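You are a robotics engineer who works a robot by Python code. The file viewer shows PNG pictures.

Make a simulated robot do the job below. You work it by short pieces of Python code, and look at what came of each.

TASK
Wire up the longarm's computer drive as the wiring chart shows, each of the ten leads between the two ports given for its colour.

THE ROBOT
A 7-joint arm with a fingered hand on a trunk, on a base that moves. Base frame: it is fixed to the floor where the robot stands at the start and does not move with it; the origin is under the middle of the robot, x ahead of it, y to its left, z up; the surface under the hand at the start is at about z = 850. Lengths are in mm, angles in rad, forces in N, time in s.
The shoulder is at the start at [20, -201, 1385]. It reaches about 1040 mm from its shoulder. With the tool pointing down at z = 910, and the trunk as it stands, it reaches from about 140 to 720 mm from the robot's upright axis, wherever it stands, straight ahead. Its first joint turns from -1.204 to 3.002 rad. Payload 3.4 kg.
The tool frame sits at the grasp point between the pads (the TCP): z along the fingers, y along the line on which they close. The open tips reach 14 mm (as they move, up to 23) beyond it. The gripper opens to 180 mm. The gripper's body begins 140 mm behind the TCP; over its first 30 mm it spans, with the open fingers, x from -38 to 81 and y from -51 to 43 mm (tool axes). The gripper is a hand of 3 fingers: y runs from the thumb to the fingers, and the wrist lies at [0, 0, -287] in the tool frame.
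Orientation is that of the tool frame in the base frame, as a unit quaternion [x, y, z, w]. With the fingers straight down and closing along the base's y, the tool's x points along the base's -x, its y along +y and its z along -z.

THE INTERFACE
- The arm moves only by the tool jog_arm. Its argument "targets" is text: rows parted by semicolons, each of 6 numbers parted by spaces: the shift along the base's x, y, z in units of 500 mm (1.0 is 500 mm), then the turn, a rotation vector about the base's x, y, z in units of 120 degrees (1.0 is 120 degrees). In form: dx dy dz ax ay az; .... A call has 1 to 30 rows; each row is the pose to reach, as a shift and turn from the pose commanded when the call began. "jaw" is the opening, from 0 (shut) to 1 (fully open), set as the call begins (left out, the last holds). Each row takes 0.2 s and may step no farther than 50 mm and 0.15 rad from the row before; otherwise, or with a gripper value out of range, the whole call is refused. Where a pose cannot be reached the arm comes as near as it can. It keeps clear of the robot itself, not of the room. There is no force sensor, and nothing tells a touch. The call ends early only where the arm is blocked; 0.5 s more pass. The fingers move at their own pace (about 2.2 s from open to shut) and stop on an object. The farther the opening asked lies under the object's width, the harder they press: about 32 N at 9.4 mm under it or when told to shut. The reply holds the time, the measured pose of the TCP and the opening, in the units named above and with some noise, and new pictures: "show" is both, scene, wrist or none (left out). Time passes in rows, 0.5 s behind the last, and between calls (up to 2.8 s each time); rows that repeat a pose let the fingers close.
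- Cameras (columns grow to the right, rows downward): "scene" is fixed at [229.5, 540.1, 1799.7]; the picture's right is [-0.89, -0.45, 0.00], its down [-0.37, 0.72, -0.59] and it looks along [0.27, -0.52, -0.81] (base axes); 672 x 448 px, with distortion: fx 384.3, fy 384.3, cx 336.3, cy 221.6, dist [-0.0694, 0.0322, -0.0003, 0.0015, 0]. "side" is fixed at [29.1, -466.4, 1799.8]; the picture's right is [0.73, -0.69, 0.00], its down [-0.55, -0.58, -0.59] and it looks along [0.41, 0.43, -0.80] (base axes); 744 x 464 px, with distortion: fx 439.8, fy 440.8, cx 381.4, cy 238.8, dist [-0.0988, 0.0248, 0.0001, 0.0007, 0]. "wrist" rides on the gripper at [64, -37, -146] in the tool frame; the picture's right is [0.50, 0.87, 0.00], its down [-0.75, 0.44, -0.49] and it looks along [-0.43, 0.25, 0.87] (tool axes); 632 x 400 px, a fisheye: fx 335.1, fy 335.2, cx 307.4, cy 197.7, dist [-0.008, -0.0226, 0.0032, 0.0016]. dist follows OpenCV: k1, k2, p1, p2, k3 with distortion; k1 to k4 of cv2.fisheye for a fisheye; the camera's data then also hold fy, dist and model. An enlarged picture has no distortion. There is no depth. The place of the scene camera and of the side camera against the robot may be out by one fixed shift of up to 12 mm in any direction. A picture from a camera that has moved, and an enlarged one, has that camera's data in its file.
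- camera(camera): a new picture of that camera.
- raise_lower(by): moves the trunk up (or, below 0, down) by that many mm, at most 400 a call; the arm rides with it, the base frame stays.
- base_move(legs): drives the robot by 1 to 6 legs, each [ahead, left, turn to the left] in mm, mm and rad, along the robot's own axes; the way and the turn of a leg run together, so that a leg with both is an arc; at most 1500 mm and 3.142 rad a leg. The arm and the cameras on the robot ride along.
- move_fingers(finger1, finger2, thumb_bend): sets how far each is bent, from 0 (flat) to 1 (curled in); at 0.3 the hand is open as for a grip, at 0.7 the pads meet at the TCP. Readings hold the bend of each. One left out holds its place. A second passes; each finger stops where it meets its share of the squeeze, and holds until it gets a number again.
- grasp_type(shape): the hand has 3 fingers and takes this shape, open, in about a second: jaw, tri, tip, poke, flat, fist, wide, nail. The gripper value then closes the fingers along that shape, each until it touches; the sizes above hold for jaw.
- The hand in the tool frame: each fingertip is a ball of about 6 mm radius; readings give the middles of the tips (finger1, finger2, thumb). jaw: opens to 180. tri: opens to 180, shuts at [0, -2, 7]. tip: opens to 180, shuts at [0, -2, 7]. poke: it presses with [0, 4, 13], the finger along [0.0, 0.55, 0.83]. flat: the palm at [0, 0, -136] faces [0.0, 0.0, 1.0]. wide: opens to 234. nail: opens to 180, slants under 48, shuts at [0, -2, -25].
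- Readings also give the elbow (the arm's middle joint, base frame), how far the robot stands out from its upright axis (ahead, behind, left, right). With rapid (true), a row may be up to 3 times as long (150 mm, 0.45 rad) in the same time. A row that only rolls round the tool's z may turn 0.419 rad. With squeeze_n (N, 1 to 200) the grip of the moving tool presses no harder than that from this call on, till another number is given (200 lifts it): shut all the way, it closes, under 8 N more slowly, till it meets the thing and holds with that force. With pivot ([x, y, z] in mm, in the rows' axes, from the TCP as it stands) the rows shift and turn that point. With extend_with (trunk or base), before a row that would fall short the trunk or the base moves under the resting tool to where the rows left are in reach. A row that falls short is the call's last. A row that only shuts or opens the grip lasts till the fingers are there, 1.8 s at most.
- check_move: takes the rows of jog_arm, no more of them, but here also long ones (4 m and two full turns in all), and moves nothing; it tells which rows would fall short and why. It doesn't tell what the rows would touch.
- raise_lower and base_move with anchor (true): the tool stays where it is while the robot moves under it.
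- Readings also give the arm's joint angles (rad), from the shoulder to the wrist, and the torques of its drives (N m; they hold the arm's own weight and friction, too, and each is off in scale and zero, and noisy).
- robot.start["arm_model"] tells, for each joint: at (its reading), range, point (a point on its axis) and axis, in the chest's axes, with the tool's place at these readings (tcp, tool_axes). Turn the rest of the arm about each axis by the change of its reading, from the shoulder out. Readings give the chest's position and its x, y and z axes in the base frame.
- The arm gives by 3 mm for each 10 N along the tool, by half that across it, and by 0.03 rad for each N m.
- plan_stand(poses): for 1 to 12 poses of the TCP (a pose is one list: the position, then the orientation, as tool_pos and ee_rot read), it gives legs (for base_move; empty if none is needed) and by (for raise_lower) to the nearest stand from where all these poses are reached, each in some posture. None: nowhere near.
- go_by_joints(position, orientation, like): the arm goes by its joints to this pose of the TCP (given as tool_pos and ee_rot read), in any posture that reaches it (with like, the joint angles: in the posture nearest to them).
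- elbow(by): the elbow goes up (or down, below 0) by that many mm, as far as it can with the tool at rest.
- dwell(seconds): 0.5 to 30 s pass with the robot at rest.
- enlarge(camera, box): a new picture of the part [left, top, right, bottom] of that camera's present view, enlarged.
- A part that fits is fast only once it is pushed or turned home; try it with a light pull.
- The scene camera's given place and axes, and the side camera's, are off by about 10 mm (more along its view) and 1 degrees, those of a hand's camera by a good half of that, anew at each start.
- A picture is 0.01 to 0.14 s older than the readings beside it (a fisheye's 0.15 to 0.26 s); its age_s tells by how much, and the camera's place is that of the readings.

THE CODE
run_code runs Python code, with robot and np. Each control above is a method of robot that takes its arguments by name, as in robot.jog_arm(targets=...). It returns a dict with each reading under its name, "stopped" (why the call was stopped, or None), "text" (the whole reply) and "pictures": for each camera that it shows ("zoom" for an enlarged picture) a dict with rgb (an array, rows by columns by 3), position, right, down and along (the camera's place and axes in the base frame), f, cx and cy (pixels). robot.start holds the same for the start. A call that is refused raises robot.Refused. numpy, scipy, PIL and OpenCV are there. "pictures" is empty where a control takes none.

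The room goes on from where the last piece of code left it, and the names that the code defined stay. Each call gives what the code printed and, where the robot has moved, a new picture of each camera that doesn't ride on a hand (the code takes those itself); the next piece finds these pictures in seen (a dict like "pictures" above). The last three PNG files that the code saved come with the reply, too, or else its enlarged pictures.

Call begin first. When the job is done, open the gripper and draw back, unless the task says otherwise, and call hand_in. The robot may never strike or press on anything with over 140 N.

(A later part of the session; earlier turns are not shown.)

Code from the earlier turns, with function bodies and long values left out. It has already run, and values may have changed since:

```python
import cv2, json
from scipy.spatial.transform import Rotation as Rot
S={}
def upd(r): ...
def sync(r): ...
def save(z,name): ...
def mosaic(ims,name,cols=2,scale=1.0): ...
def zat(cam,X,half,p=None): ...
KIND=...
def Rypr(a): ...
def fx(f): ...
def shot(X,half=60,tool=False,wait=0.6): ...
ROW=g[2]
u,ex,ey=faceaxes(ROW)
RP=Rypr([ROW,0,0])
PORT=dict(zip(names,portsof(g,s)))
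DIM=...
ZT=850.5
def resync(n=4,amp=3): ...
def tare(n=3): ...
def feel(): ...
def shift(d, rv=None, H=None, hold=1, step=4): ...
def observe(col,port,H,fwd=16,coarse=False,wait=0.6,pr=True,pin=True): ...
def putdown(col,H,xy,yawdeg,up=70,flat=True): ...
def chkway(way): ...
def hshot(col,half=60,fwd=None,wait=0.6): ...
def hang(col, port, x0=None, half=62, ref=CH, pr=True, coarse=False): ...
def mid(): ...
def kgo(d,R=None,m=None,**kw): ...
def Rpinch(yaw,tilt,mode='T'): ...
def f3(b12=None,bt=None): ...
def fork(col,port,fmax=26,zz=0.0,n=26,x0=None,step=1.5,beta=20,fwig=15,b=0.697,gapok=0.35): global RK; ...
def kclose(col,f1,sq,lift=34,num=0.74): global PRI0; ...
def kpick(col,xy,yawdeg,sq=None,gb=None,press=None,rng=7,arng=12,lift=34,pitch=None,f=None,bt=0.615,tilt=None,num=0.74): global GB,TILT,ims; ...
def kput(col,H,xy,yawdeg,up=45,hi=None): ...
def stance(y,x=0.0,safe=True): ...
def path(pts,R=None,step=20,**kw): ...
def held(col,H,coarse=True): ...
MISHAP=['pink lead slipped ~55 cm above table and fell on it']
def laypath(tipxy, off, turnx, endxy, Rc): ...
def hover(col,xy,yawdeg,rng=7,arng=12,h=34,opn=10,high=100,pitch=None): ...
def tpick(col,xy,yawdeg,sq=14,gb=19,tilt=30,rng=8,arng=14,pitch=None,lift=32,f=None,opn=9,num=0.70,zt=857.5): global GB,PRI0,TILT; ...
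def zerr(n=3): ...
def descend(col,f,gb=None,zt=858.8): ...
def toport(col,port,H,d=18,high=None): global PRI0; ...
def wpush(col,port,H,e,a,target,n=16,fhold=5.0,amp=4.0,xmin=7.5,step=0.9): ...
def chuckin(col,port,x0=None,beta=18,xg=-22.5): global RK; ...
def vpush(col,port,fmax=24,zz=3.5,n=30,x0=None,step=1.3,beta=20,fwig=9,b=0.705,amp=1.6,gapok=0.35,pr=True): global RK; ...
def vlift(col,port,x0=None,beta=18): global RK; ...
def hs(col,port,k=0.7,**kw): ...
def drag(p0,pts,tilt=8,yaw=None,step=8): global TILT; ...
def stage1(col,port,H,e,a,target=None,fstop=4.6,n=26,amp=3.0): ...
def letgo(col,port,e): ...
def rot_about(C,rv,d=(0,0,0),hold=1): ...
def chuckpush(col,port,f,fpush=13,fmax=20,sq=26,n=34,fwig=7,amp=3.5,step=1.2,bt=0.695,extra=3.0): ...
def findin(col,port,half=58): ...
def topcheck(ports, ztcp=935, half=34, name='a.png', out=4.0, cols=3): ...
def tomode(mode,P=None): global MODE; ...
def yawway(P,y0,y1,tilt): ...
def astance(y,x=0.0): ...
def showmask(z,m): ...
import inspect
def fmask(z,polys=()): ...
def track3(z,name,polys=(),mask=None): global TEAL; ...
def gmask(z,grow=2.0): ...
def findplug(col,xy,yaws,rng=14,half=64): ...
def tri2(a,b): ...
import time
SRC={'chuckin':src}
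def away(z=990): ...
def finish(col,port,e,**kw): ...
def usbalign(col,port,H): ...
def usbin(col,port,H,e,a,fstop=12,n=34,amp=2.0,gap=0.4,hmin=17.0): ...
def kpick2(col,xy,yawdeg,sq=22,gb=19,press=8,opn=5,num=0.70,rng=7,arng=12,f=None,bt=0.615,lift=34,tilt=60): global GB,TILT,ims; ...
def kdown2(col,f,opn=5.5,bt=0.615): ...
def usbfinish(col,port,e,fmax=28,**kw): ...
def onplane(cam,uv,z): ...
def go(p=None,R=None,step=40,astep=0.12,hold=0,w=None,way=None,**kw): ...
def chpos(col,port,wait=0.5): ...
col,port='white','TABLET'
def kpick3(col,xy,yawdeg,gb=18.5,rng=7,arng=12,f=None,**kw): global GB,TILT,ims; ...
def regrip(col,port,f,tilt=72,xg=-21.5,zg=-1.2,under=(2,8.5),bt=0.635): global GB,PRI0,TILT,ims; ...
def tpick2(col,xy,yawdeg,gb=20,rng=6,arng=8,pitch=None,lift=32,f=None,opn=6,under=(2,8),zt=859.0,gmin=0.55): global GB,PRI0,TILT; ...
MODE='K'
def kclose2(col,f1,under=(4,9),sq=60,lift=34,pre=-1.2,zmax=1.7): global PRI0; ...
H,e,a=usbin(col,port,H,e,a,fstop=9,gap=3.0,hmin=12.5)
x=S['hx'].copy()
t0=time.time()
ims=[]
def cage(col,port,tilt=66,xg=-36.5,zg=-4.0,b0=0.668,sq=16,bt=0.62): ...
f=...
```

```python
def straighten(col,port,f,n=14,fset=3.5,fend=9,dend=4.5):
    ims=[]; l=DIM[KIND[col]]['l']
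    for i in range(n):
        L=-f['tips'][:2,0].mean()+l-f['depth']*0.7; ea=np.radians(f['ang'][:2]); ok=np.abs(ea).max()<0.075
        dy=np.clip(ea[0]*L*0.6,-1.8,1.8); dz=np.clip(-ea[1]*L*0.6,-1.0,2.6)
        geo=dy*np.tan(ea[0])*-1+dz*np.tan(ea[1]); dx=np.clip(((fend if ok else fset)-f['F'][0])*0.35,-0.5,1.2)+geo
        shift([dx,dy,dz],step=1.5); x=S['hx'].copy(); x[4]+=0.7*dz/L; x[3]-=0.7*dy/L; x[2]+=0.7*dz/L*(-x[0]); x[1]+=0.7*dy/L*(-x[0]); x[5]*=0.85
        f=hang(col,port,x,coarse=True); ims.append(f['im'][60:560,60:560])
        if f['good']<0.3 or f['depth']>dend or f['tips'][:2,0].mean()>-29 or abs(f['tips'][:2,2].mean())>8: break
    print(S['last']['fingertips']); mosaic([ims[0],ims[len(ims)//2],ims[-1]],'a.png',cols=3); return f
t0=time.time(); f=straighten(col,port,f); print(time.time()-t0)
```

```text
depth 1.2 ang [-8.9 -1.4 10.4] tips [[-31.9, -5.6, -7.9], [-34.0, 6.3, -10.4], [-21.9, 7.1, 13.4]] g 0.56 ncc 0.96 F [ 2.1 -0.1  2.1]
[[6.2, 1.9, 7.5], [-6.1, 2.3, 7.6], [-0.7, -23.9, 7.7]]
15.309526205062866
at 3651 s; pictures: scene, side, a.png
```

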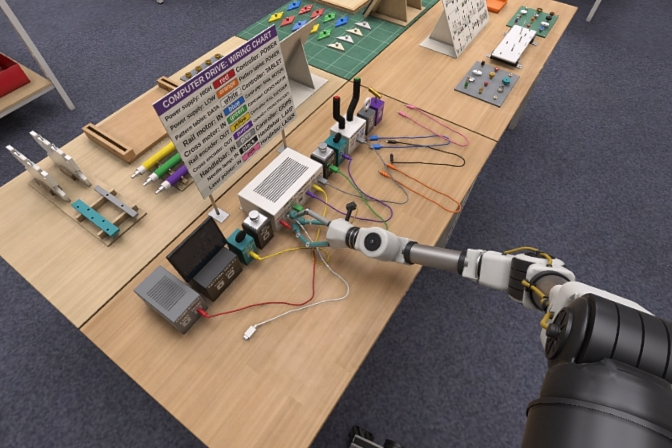

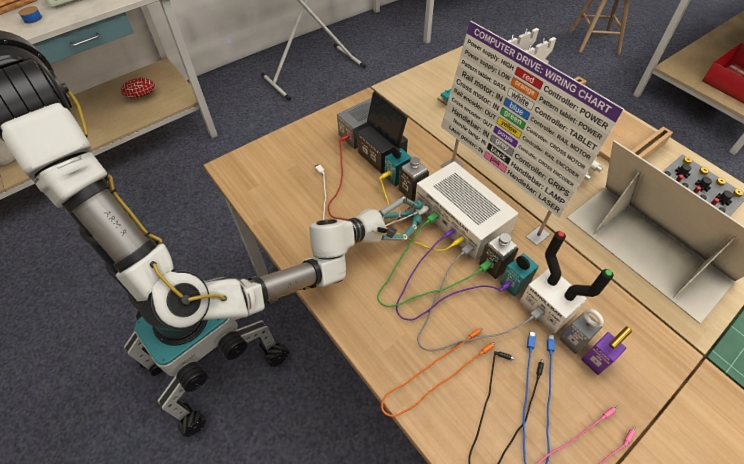

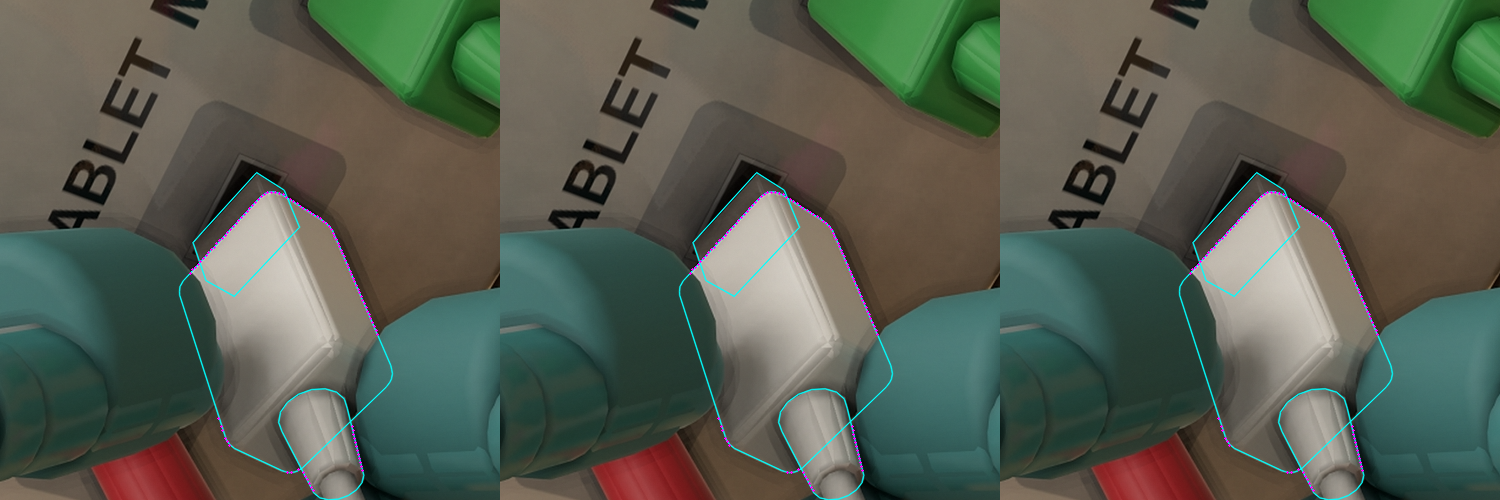

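```python
SRC['straighten']=inspect.getsource(straighten).replace("mean())>8","mean())>12").replace(">-29",">-28"); exec(SRC['straighten'])
t0=time.time(); f=straighten(col,port,f,n=10,dend=5.0); print(time.time()-t0)
```

```text
depth 1.9 ang [-8.5  1.2  7.2] tips [[-29.6, -5.2, -10.1], [-33.3, 5.8, -12.0], [-20.7, 5.0, 13.5]] g 0.59 ncc 0.96 F [0.  0.1 1.7]
depth 1.4 ang [-3.1  0.6  5.6] tips [[-29.3, -4.2, -11.1], [-31.3, 8.0, -12.6], [-19.4, 5.2, 12.9]] g 0.60 ncc 0.95 F [-2.9 -0.1  3.4]
depth 1.6 ang [-6.9  1.3  3.5] tips [[-27.9, -7.4, -11.3], [-30.6, 4.1, -11.2], [-18.9, 2.3, 13.4]] g 0.66 ncc 0.94 F [-1.6 -0.2  2.2]
depth 1.3 ang [-5.3  0.9  2.5] tips [[-26.7, -8.0, -11.7], [-29.6, 5.2, -11.5], [-17.3, 0.9, 13.2]] g 0.67 ncc 0.93 F [-1.1 -0.1  2.1]
depth 1.2 ang [-4.8 -0.6  1.9] tips [[-25.8, -9.7, -11.8], [-28.5, 3.5, -11.5], [-15.7, -1.2, 12.9]] g 0.68 ncc 0.93 F [-1.1 -0.3  2. ]
[[6.1, 3.3, 8.3], [-7.3, 3.2, 6.6], [-0.7, -23.9, 7.7]]
74.81499981880188
at 3659 s; pictures: scene, side, a.png
```

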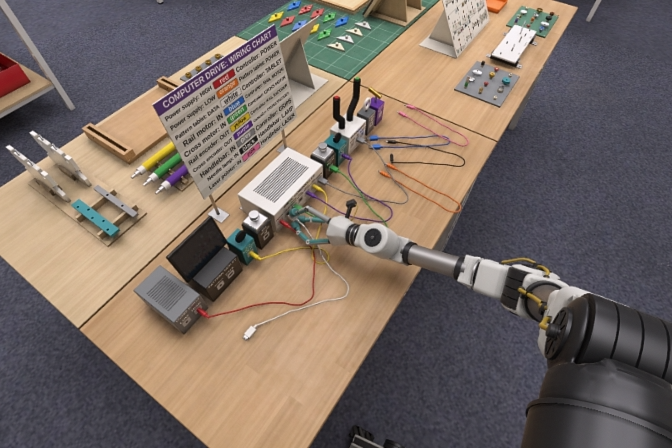

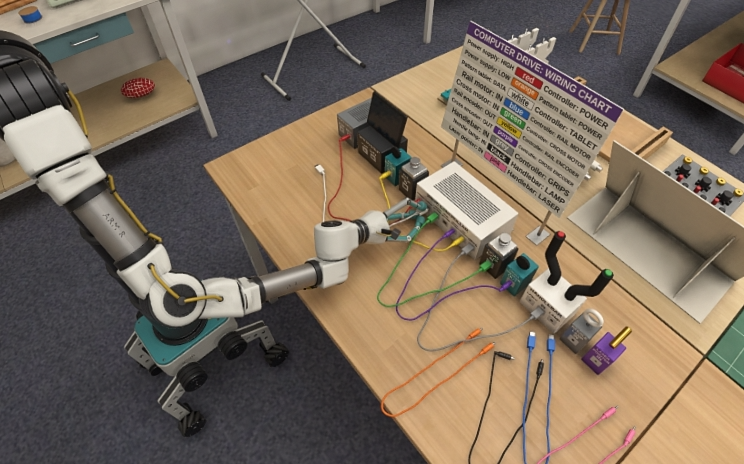

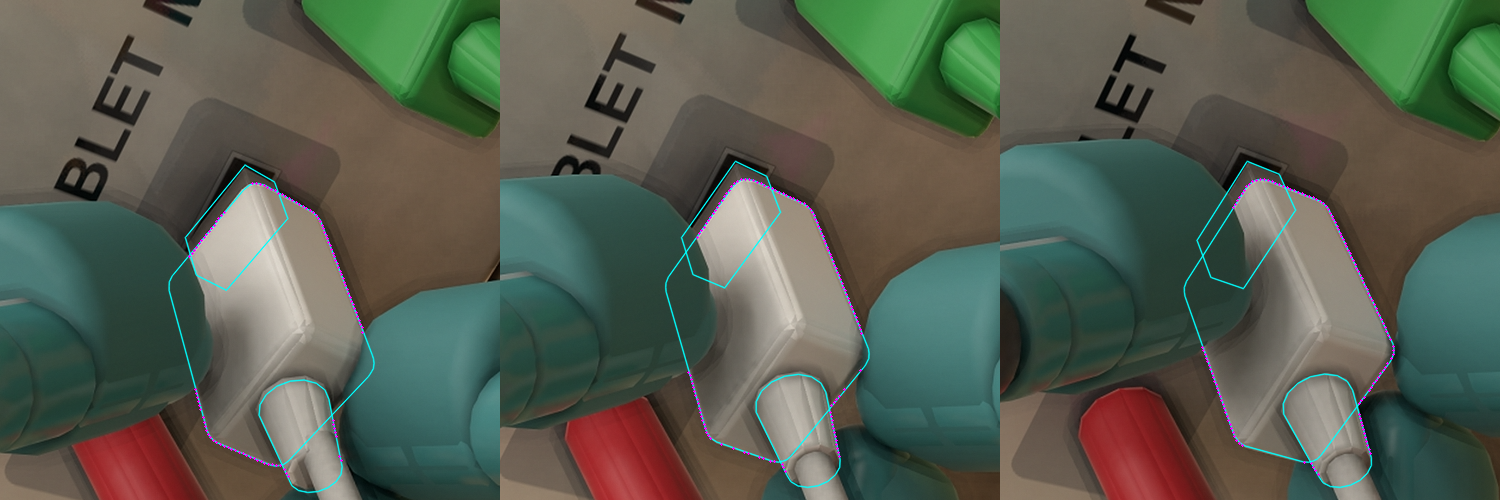

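```python
t0=time.time(); ims=[]
shift([1.5,2.2,0],step=1.5); f=hang(col,port,coarse=True); t=f['tips'][:2].mean(0)
shift([np.clip(-24.5-t[0],-1,2),np.clip(-t[1],-1.5,1.5),0],step=1.5); f=hang(col,port,coarse=True); ims.append(f['im'])
go(hold=1,squeeze_n=24); tare(2); f3(None,0.635); f=hang(col,port,coarse=True); print(S['last']['fingertips']); f3(None,0.66); f=hang(col,port,coarse=True); print(S['last']['fingertips']); ims.append(f['im'])
mosaic(ims,'a.png',cols=2); print(time.time()-t0)
```

```text
depth 1.1 ang [-11.1  -0.8   1.1] tips [[-23.9, -10.3, -11.8], [-27.9, 0.8, -11.4], [-14.6, -1.1, 13.0]] g 0.78 ncc 0.92 F [-1.5  0.2  2.3]
depth 0.8 ang [-16.7  -0.9   0.4] tips [[-21.0, -11.3, -11.7], [-26.1, -0.6, -11.2], [-12.5, -1.5, 13.2]] g 0.73 ncc 0.94 F [-0.1 -0.1  2. ]
depth 0.9 ang [-16.9  -1.1   0.4] tips [[-21.1, -11.4, -11.7], [-26.2, -0.7, -11.1], [-13.7, -2.5, 11.8]] g 0.69 ncc 0.94 F [ 0.3 -0.  -0.5]
[[6.1, 3.3, 8.3], [-5.6, 3.5, 6.5], [-0.2, -22.1, 7.1]]
depth -4.0 ang [-12.2   1.9   0.4] tips [[-16.7, -8.6, -9.1], [-20.3, 4.6, -13.6], [-12.1, -2.1, 4.5]] g 0.22 ncc 0.95 F [ 2.   0.3 -1.2]
[[5.6, -0.2, 6.7], [-8.1, 4.0, 7.7], [0.5, -15.1, 7.0]]
57.040080308914185
at 3666 s; pictures: scene, side, a.png
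```

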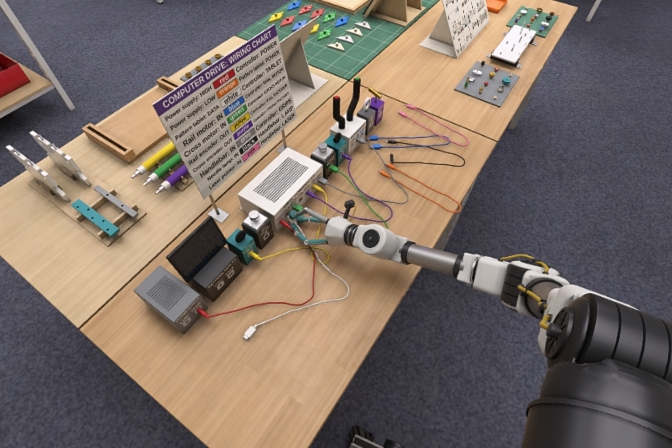

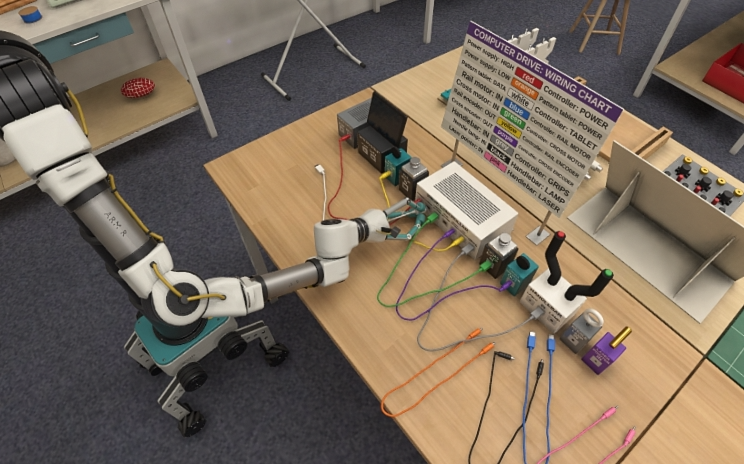

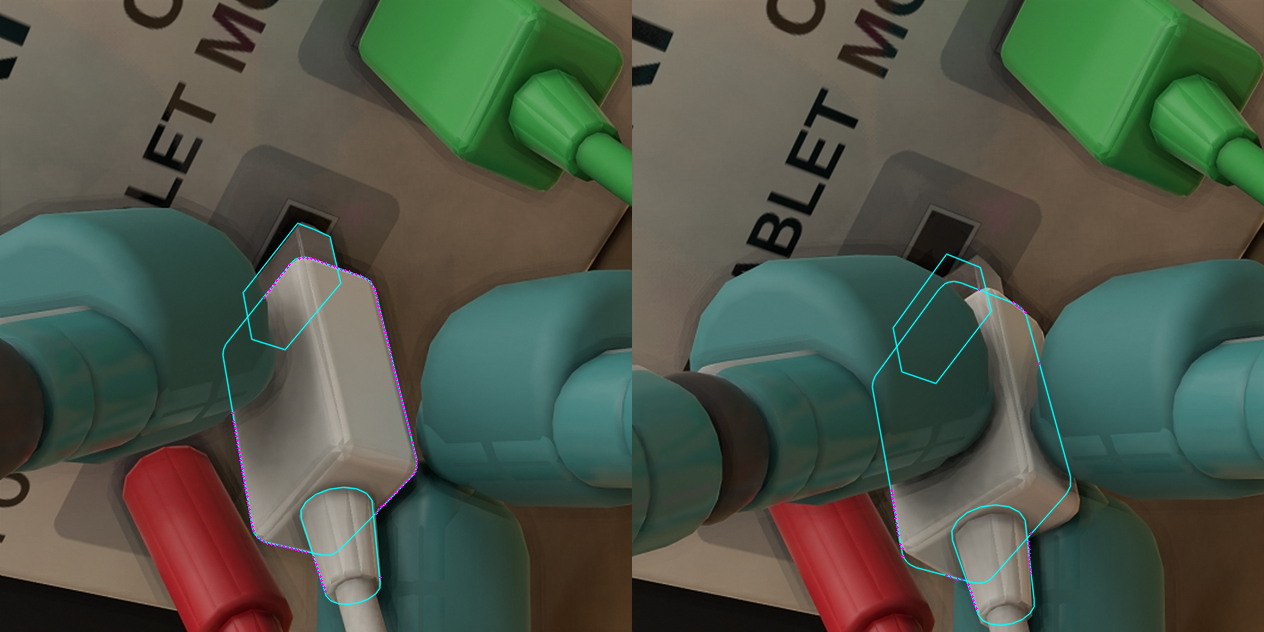

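```python
t0=time.time(); MISHAP.append('a finger levered the seated green plug out ~2 mm; reseated')
shift([-14,0,0],step=3); shift([-15,0,35],step=6); Rc=Rpinch(ROW+0.15,np.radians(62),'K')
path([(570,60,945),(575,165,935)],Rc,step=12); p,z=hshot(col); ims=[z['rgb']]
tare(2); T=np.array(S['last']['fingertips']); zl=(S['p']+S['R'].apply(T))[:,2].min(); go(S['p']+[8,8,ZT+9-zl],step=8,hold=1); print(np.round(feel(),1))
f3(None,0.60); f3(0.60); go(S['p']+[-6,0,35],step=8,hold=1); f3(0.56,0.56)
f=findplug(col,(610,172),(-25,0,20),rng=16); print(fx(f)); ims.append(f['im']); mosaic(ims,'b.png'); fw=f
go(S['p']+[-20,0,50]); port='CM'; path([PORT[port]-90*u+[0,0,70]],Rpinch(ROW,np.radians(70),'K'),step=20); resync(); go(hold=1,squeeze_n=25)
f=fork('green',port,fmax=19,fwig=12,n=14,step=1.8,zz=-0.5,x0=[-1.5,0,0,0,0,0],gapok=-0.2); print(time.time()-t0)
```

```text
[ 1.5  0.4 -1.3]
[595.97 164.15 856.03] ypr [18.44  0.    0.  ] good 0.11 rms 0.40
depth 11.6 ang [ 3.4 -1.9 -0.2] tips [[-41.9, -12.4, -0.4], [-40.8, 17.7, 0.1], [-24.8, 1.8, 37.2]] g 0.66 ncc 0.91 F [ 3.8 -5.6 -0.4]
[d11.8 a4,-1 m-37,0.4,-1.6 F-0 g0.7] [d11.7 a3,-1 m-36,-0.1,-1.3 F4 g0.6] [d11.6 a2,-2 m-34,0.4,-2.2 F4 g0.7] [d11.3 a5,1 m-35,3.6,-5.2 F7 g0.6] [d12.0 a3,-2 m-34,-0.1,-1.9 F9 g0.7] [d11.8 a0,-2 m-34,1.4,-3.9 F9 g0.8] [d12.8 a1,0 m-35,-0.5,-5.5 F15 g0.7] [d12.8 a1,0 m-34,-0.6,-5.2 F19 g0.8] [d12.7 a-0,-0 m-33,-0.5,-5.3 F22 g0.7] depth 12.6 ang [-0.2  0.4 -1.5] tips [[-45.5, -17.7, 3.1], [-46.0, 16.8, 2.8], [-31.5, -1.3, 41.0]] g 0.87 ncc 0.95 F [-1.2  0.1  0.2]
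GAP -0.4
253.5243763923645
at 3717 s; pictures: scene, side, b.png, a.png
```

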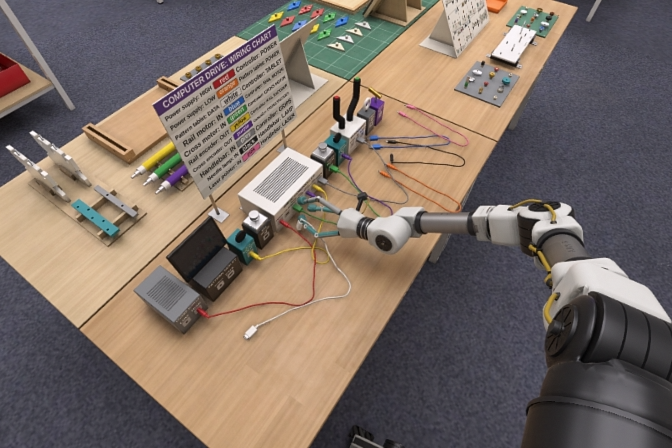

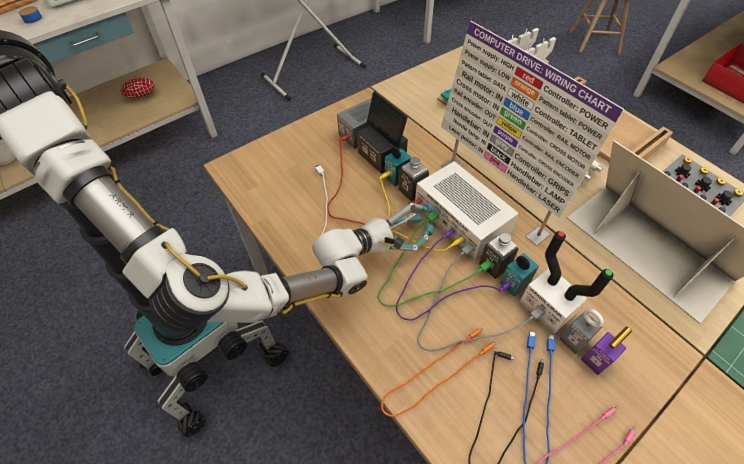

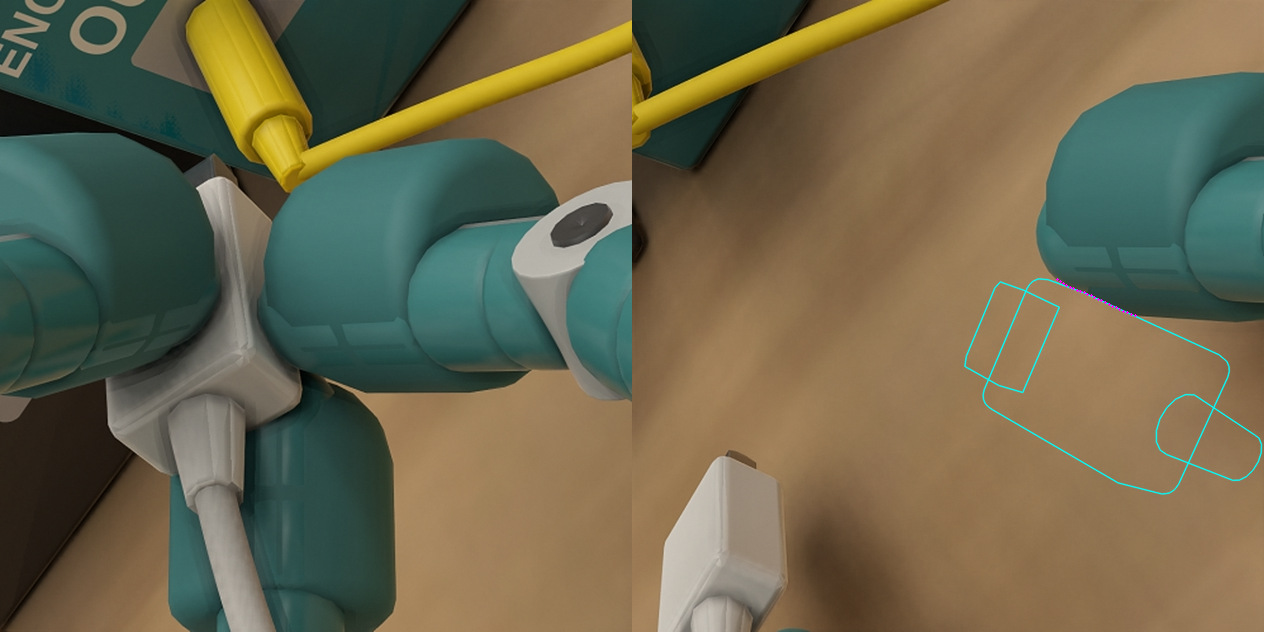

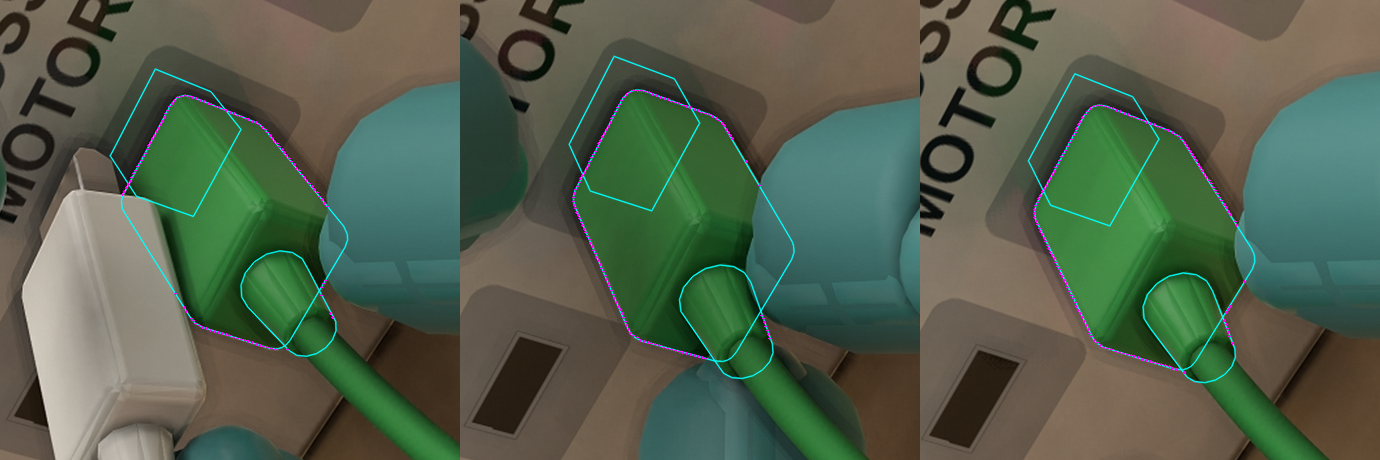

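```python
p=robot.camera(camera='wrist')['pictures']['wrist']; z1=zat('side',np.array([600,10,880.]),48); z2=zat('scene',np.array([600,10,880.]),48); mosaic([z1['rgb'],z2['rgb']],'a.png'); save(cv2.resize(p['rgb'],None,fx=1.8,fy=1.8),'b.png')
```

```text
at 3717 s; pictures: a.png, b.png
```

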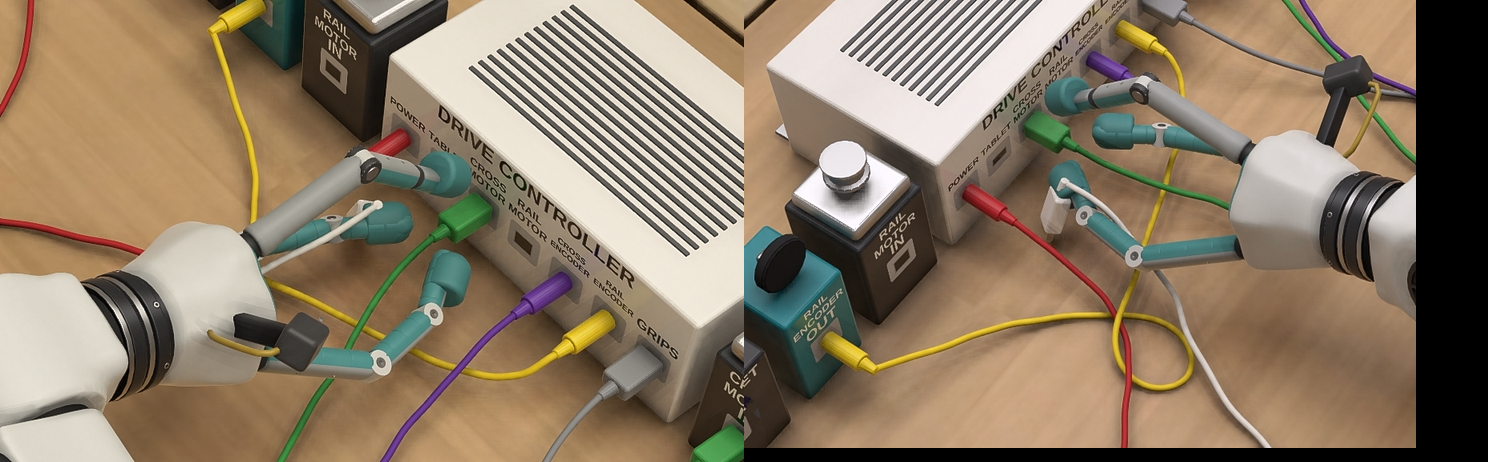

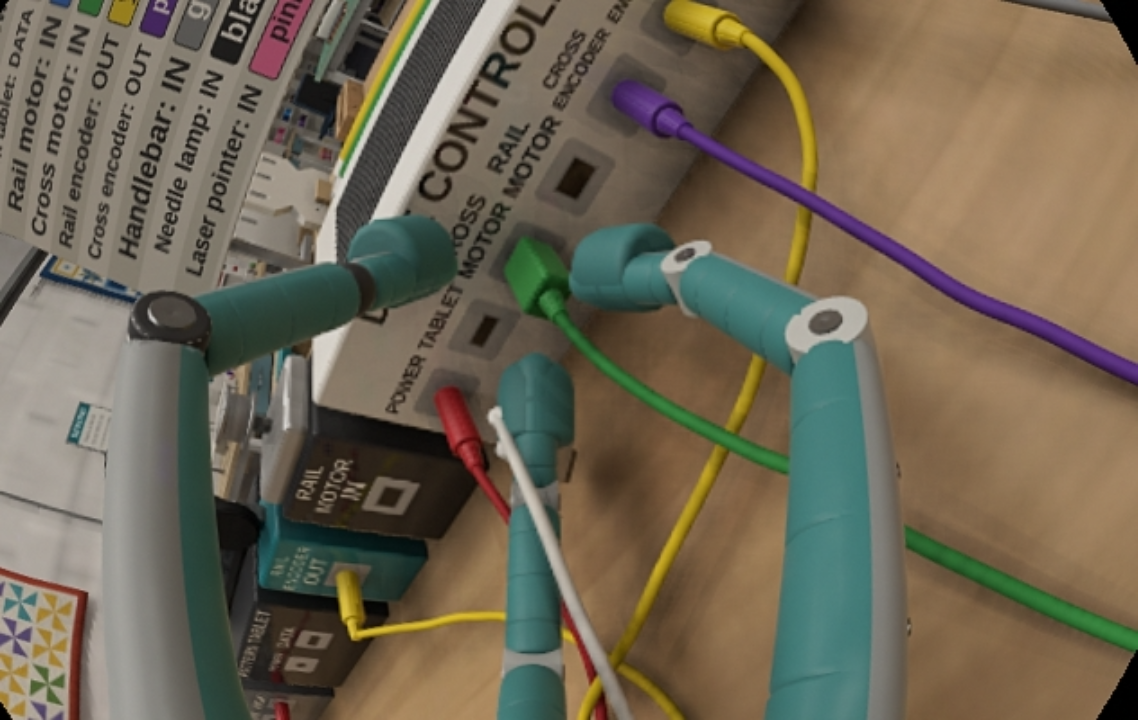

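```python
t0=time.time(); R=S['R']; go(S['p']+[-18,0,48],step=6)
path([(590,160,948),(590,160,905),(575,160,880)],R,step=10,hold=1); p1=robot.camera(camera='wrist')['pictures']['wrist']
R2=Rpinch(ROW,np.radians(35),'K'); path([(560,150,872)],R2,step=6,hold=1); path([(535,125,872)],R2,step=6,hold=1); p2=robot.camera(camera='wrist')['pictures']['wrist']
z2=zat('side',np.array([570,160,870.]),48); mosaic([p1['rgb'],p2['rgb']],'a.png'); save(z2['rgb'],'b.png'); print(time.time()-t0)
```

```text
63.94515800476074
at 3731 s; pictures: scene, side, a.png, b.png
```

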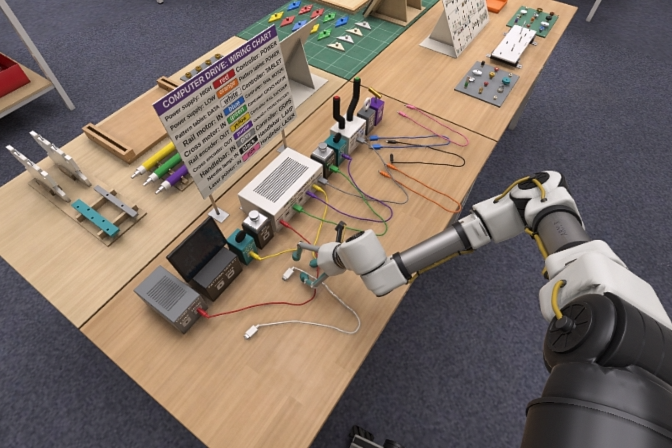

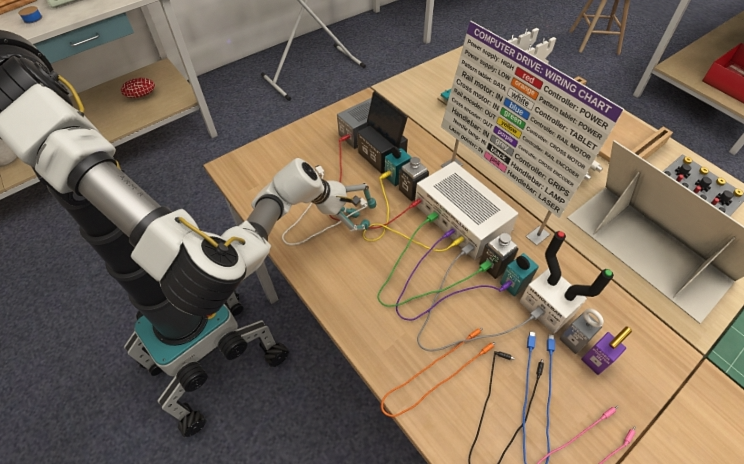

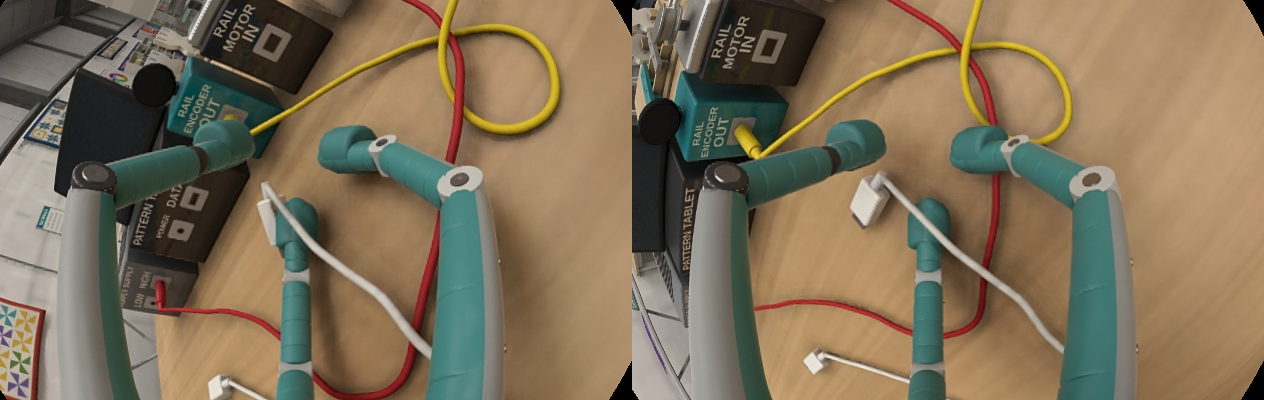

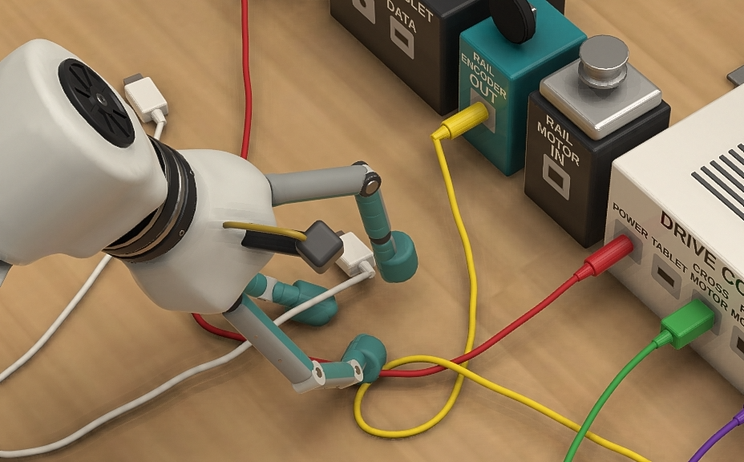

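```python
path([(528,140,872),(520,156,873)],R2,step=5,hold=1); p1=robot.camera(camera='wrist')['pictures']['wrist']
path([(520,156,895)],R2,step=5,hold=1); p2=robot.camera(camera='wrist')['pictures']['wrist']; mosaic([p1['rgb'],p2['rgb']],'a.png')
```

```text
at 3734 s; pictures: scene, side, a.png
```

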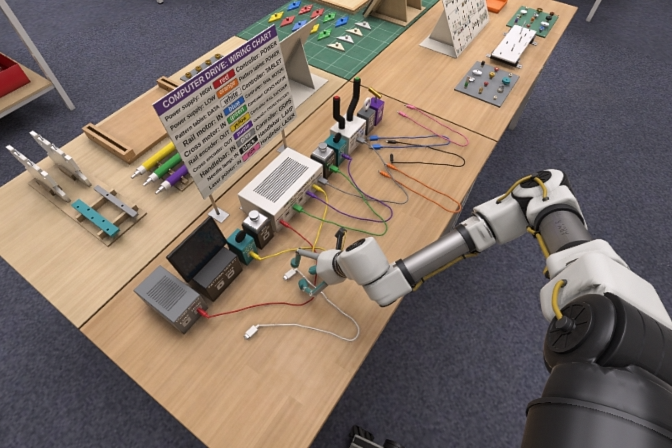

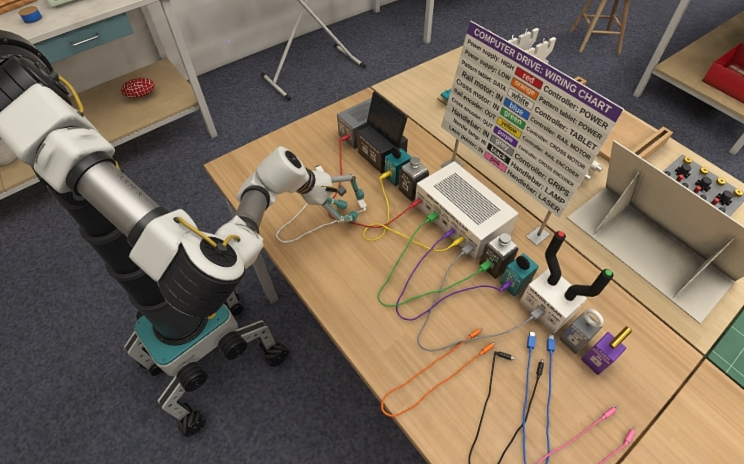

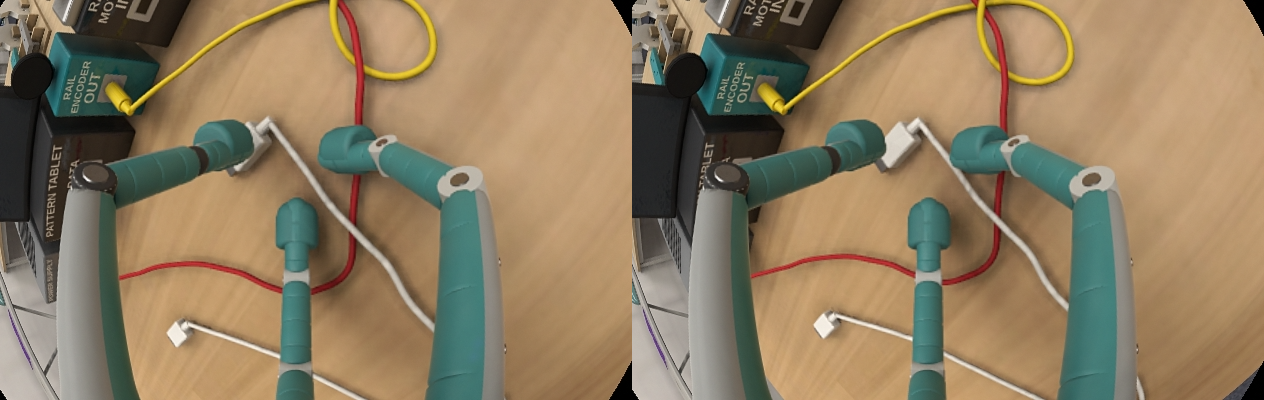

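```python
t0=time.time(); col='white'; f3(0.56,0.56); go(S['p']+[10,10,25],hold=1)
f=findplug(col,(585,178),(55,80),rng=16); print(fx(f)); assert f['good']>0.55; f0=f
def stance2(y,safe=True):
    stance(y,safe=safe); upd(robot.dwell(seconds=2)); sync(S['last']); resync()
go(S['p']+[0,0,60]); path([(540,120,1000)],Rpinch(ROW,np.radians(45),'K')); tomode('T'); stance2(620)
def turnplug(col,f0,xy,yaw=-6,gb=17):
    H=tpick2(col,f0['o'][:2],np.degrees(f0['x'][3]),gb=gb,under=(5,),lift=20)
    putdown(col,H,xy,yaw,up=45); go(hold=1,squeeze_n=20); f=findplug(col,xy,(yaw-15,yaw+15),rng=12); print('laid',fx(f)); save(f['im'],'b.png'); return f
f=turnplug(col,f0,(615,185)); print(time.time()-t0)
```

```text
[570.05 175.5  856.02] ypr [70.21  0.08 -0.03] good 0.83 rms 0.41
would fall short: row 4 (row 4: joint 3, 7 at its end (1 is at the shoulder); short by 1.0 mm and 1.431 rad; another posture of the arm reaches the last pose; with extend_with the robot looks for a place from which the rows are in reach)
Traceback (most recent call last):
  File "code259", line 5, in <module>
    go(S['p']+[0,0,60]); path([(540,120,1000)],Rpinch(ROW,np.radians(45),'K')); tomode('T'); stance2(620)
                                                                                ~~~~~~^^^^^
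  File "code161", line 9, in tomode
    if not t.startswith('every'): print(t); raise Exception('reach')
                                            ^^^^^^^^^^^^^^^^^^^^^^^^
Exception: reach
at 3739 s; pictures: scene, side, 8298_zoom.png
```

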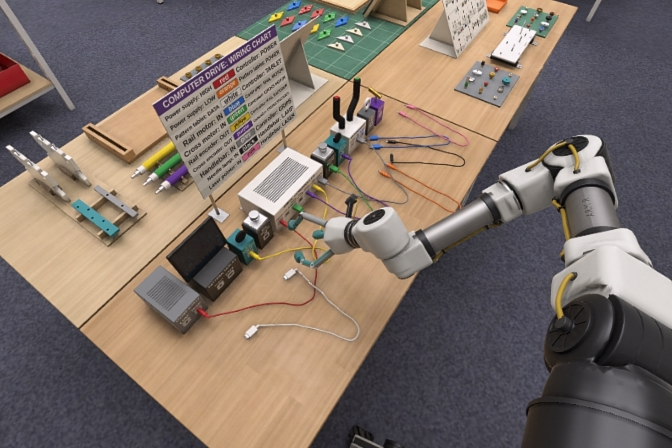

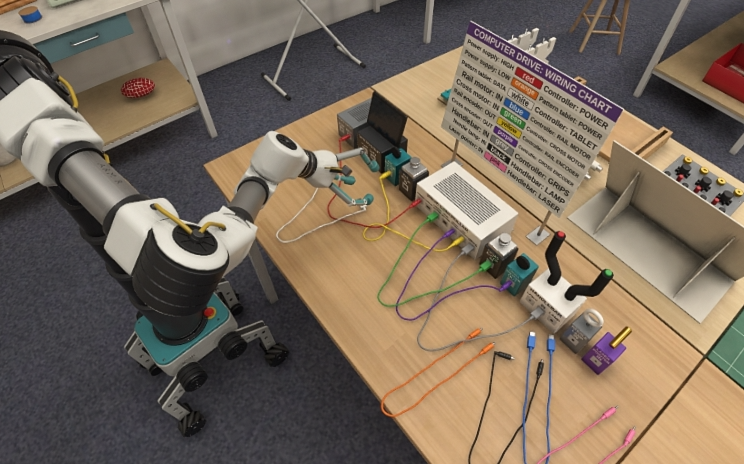

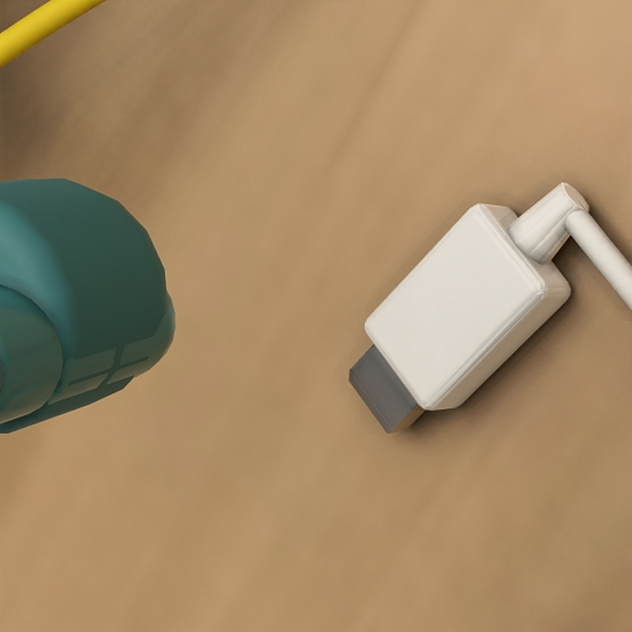

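```python
print(S['last']['joint angles'],S['last']['elbow'],S['last']['joints allow a turn about the tool\'s z of'])
R=Rpinch(ROW,np.radians(45),'T')
for sgn in (1,-1):
    print(chkway([(S['p'],S['R']*Rot.from_rotvec([0,0,sgn*np.pi/2])),(S['p'],R)]))
```

```text
[0.262, 1.396, -0.969, 2.168, 0.089, -0.833, -1.662] [59.9, -55.8, 1327.9] [6.283, -1.396]
would fall short: row 2 (row 2: joint 3, 7 at its end (1 is at the shoulder); short by 2.0 mm and 1.431 rad; another posture of the arm reaches the last pose; with extend_with the robot looks for a place from which the rows are in reach)
would fall short: row 2 (row 2: joint 3, 7 at its end (1 is at the shoulder); short by 1.0 mm and 1.431 rad; another posture of the arm reaches the last pose; with extend_with the robot looks for a place from which the rows are in reach)
at 3739 s; pictures: scene, side
```

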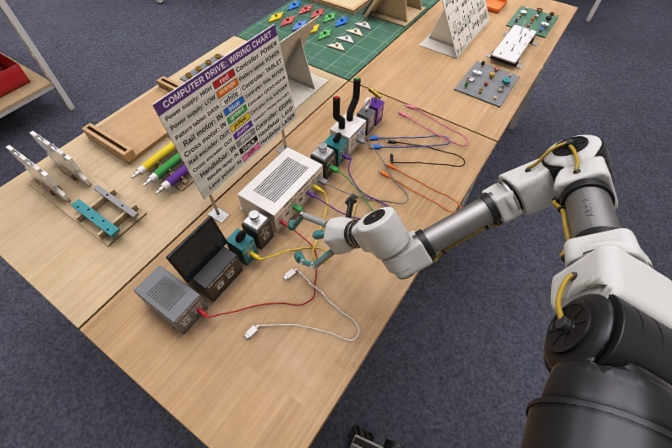

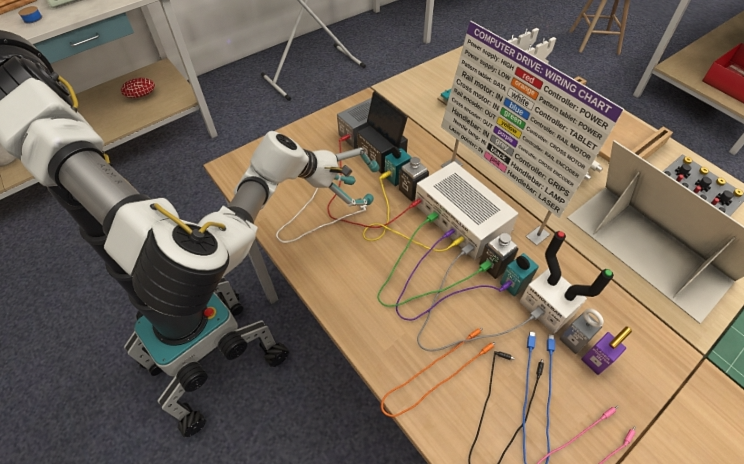

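```python
def tomode(mode,P=None):
    global MODE
    by=S['last']['robot x, y, heading'][1]
    P=np.array([550,np.clip(S['p'][1],by-560,by-380),1000.]) if P is None else np.array(P,float)
    if MODE!=mode:
        Rm=Rpinch(ROW,np.radians(45),'T'); Rs=[Rm,Rm*Rot.from_rotvec([0,0,-np.pi/2]),Rm*Rot.from_rotvec([0,0,-np.pi*0.999])]
        if mode=='T': Rs=Rs[::-1]
        for way in ([(np.r_[S['p'][:2],max(S['p'][2],P[2]-20)],S['R'])]+[(P,R) for R in Rs[:2]],[(P,Rs[2])]):
            t=chkway(way)
            if not t.startswith('every'): print(t); raise Exception('reach')
            go(way=way,astep=0.14,step=30)
    MODE=mode
    tb=S['last']['bend'][2]
    if mode=='T' and tb<0.9: f3(0.55); f3(None,1.0); upd(robot.dwell(seconds=0.8))
    if mode=='K' and tb>0.8: f3(0.55); f3(None,0.56); upd(robot.dwell(seconds=0.8))
def turnplug(col,f0,xy,yaw=-6,gb=17):
    H=tpick2(col,f0['o'][:2],np.degrees(f0['x'][3]),gb=gb,under=(5,),lift=20)
    putdown(col,H,xy,yaw,up=45); go(hold=1,squeeze_n=20); f=findplug(col,xy,(yaw-15,yaw+15),rng=12); print('laid',fx(f)); save(f['im'],'b.png'); return f
t0=time.time(); tomode('T'); stance2(620)
f=turnplug(col,f0,(618,185),gb=15); print(time.time()-t0)
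```

```text
base [4.5, 615.3, -0.003] tool [552.6, 201.7, 995.8] elbow [1.0, 136.9, 1143.5]
hover [571.26 175.92 856.04] ypr [70.34  0.14  0.04] good 0.84 rms 0.53 sync [ 0.6 -6.9 -2.3] elbow [167.9, 117.3, 1218.4]
zerr [ 0.   0.4 -0.1]
down [571.17 175.08 856.04] ypr [70.04  0.39  0.01] good 0.81 rms 0.42 [[-11.4, 19.1, 4.7], [-12.5, -20.6, 4.4]] [ 0.3  0.4 -1.3]
5 [[13.9, 7.2, 7.2], [-13.8, 8.1, 7.1]] [ 0.6  0.1 -2.2]
held [13.05  1.27 -2.98] ypr [3.02 1.77 0.16] good 0.68 rms 0.34 [ 0.6 -2.6] balls [-1.8 -0.4 -0.1] [[14.2, 6.2, 5.8], [-15.0, 7.8, 6.6]] [0.66, 0.66]
laid [618.1  185.58 856.03] ypr [-5.74  0.17  0.04] good 0.90 rms 0.47
186.26447415351868
at 3789 s; pictures: scene, side, a.png, b.png
```

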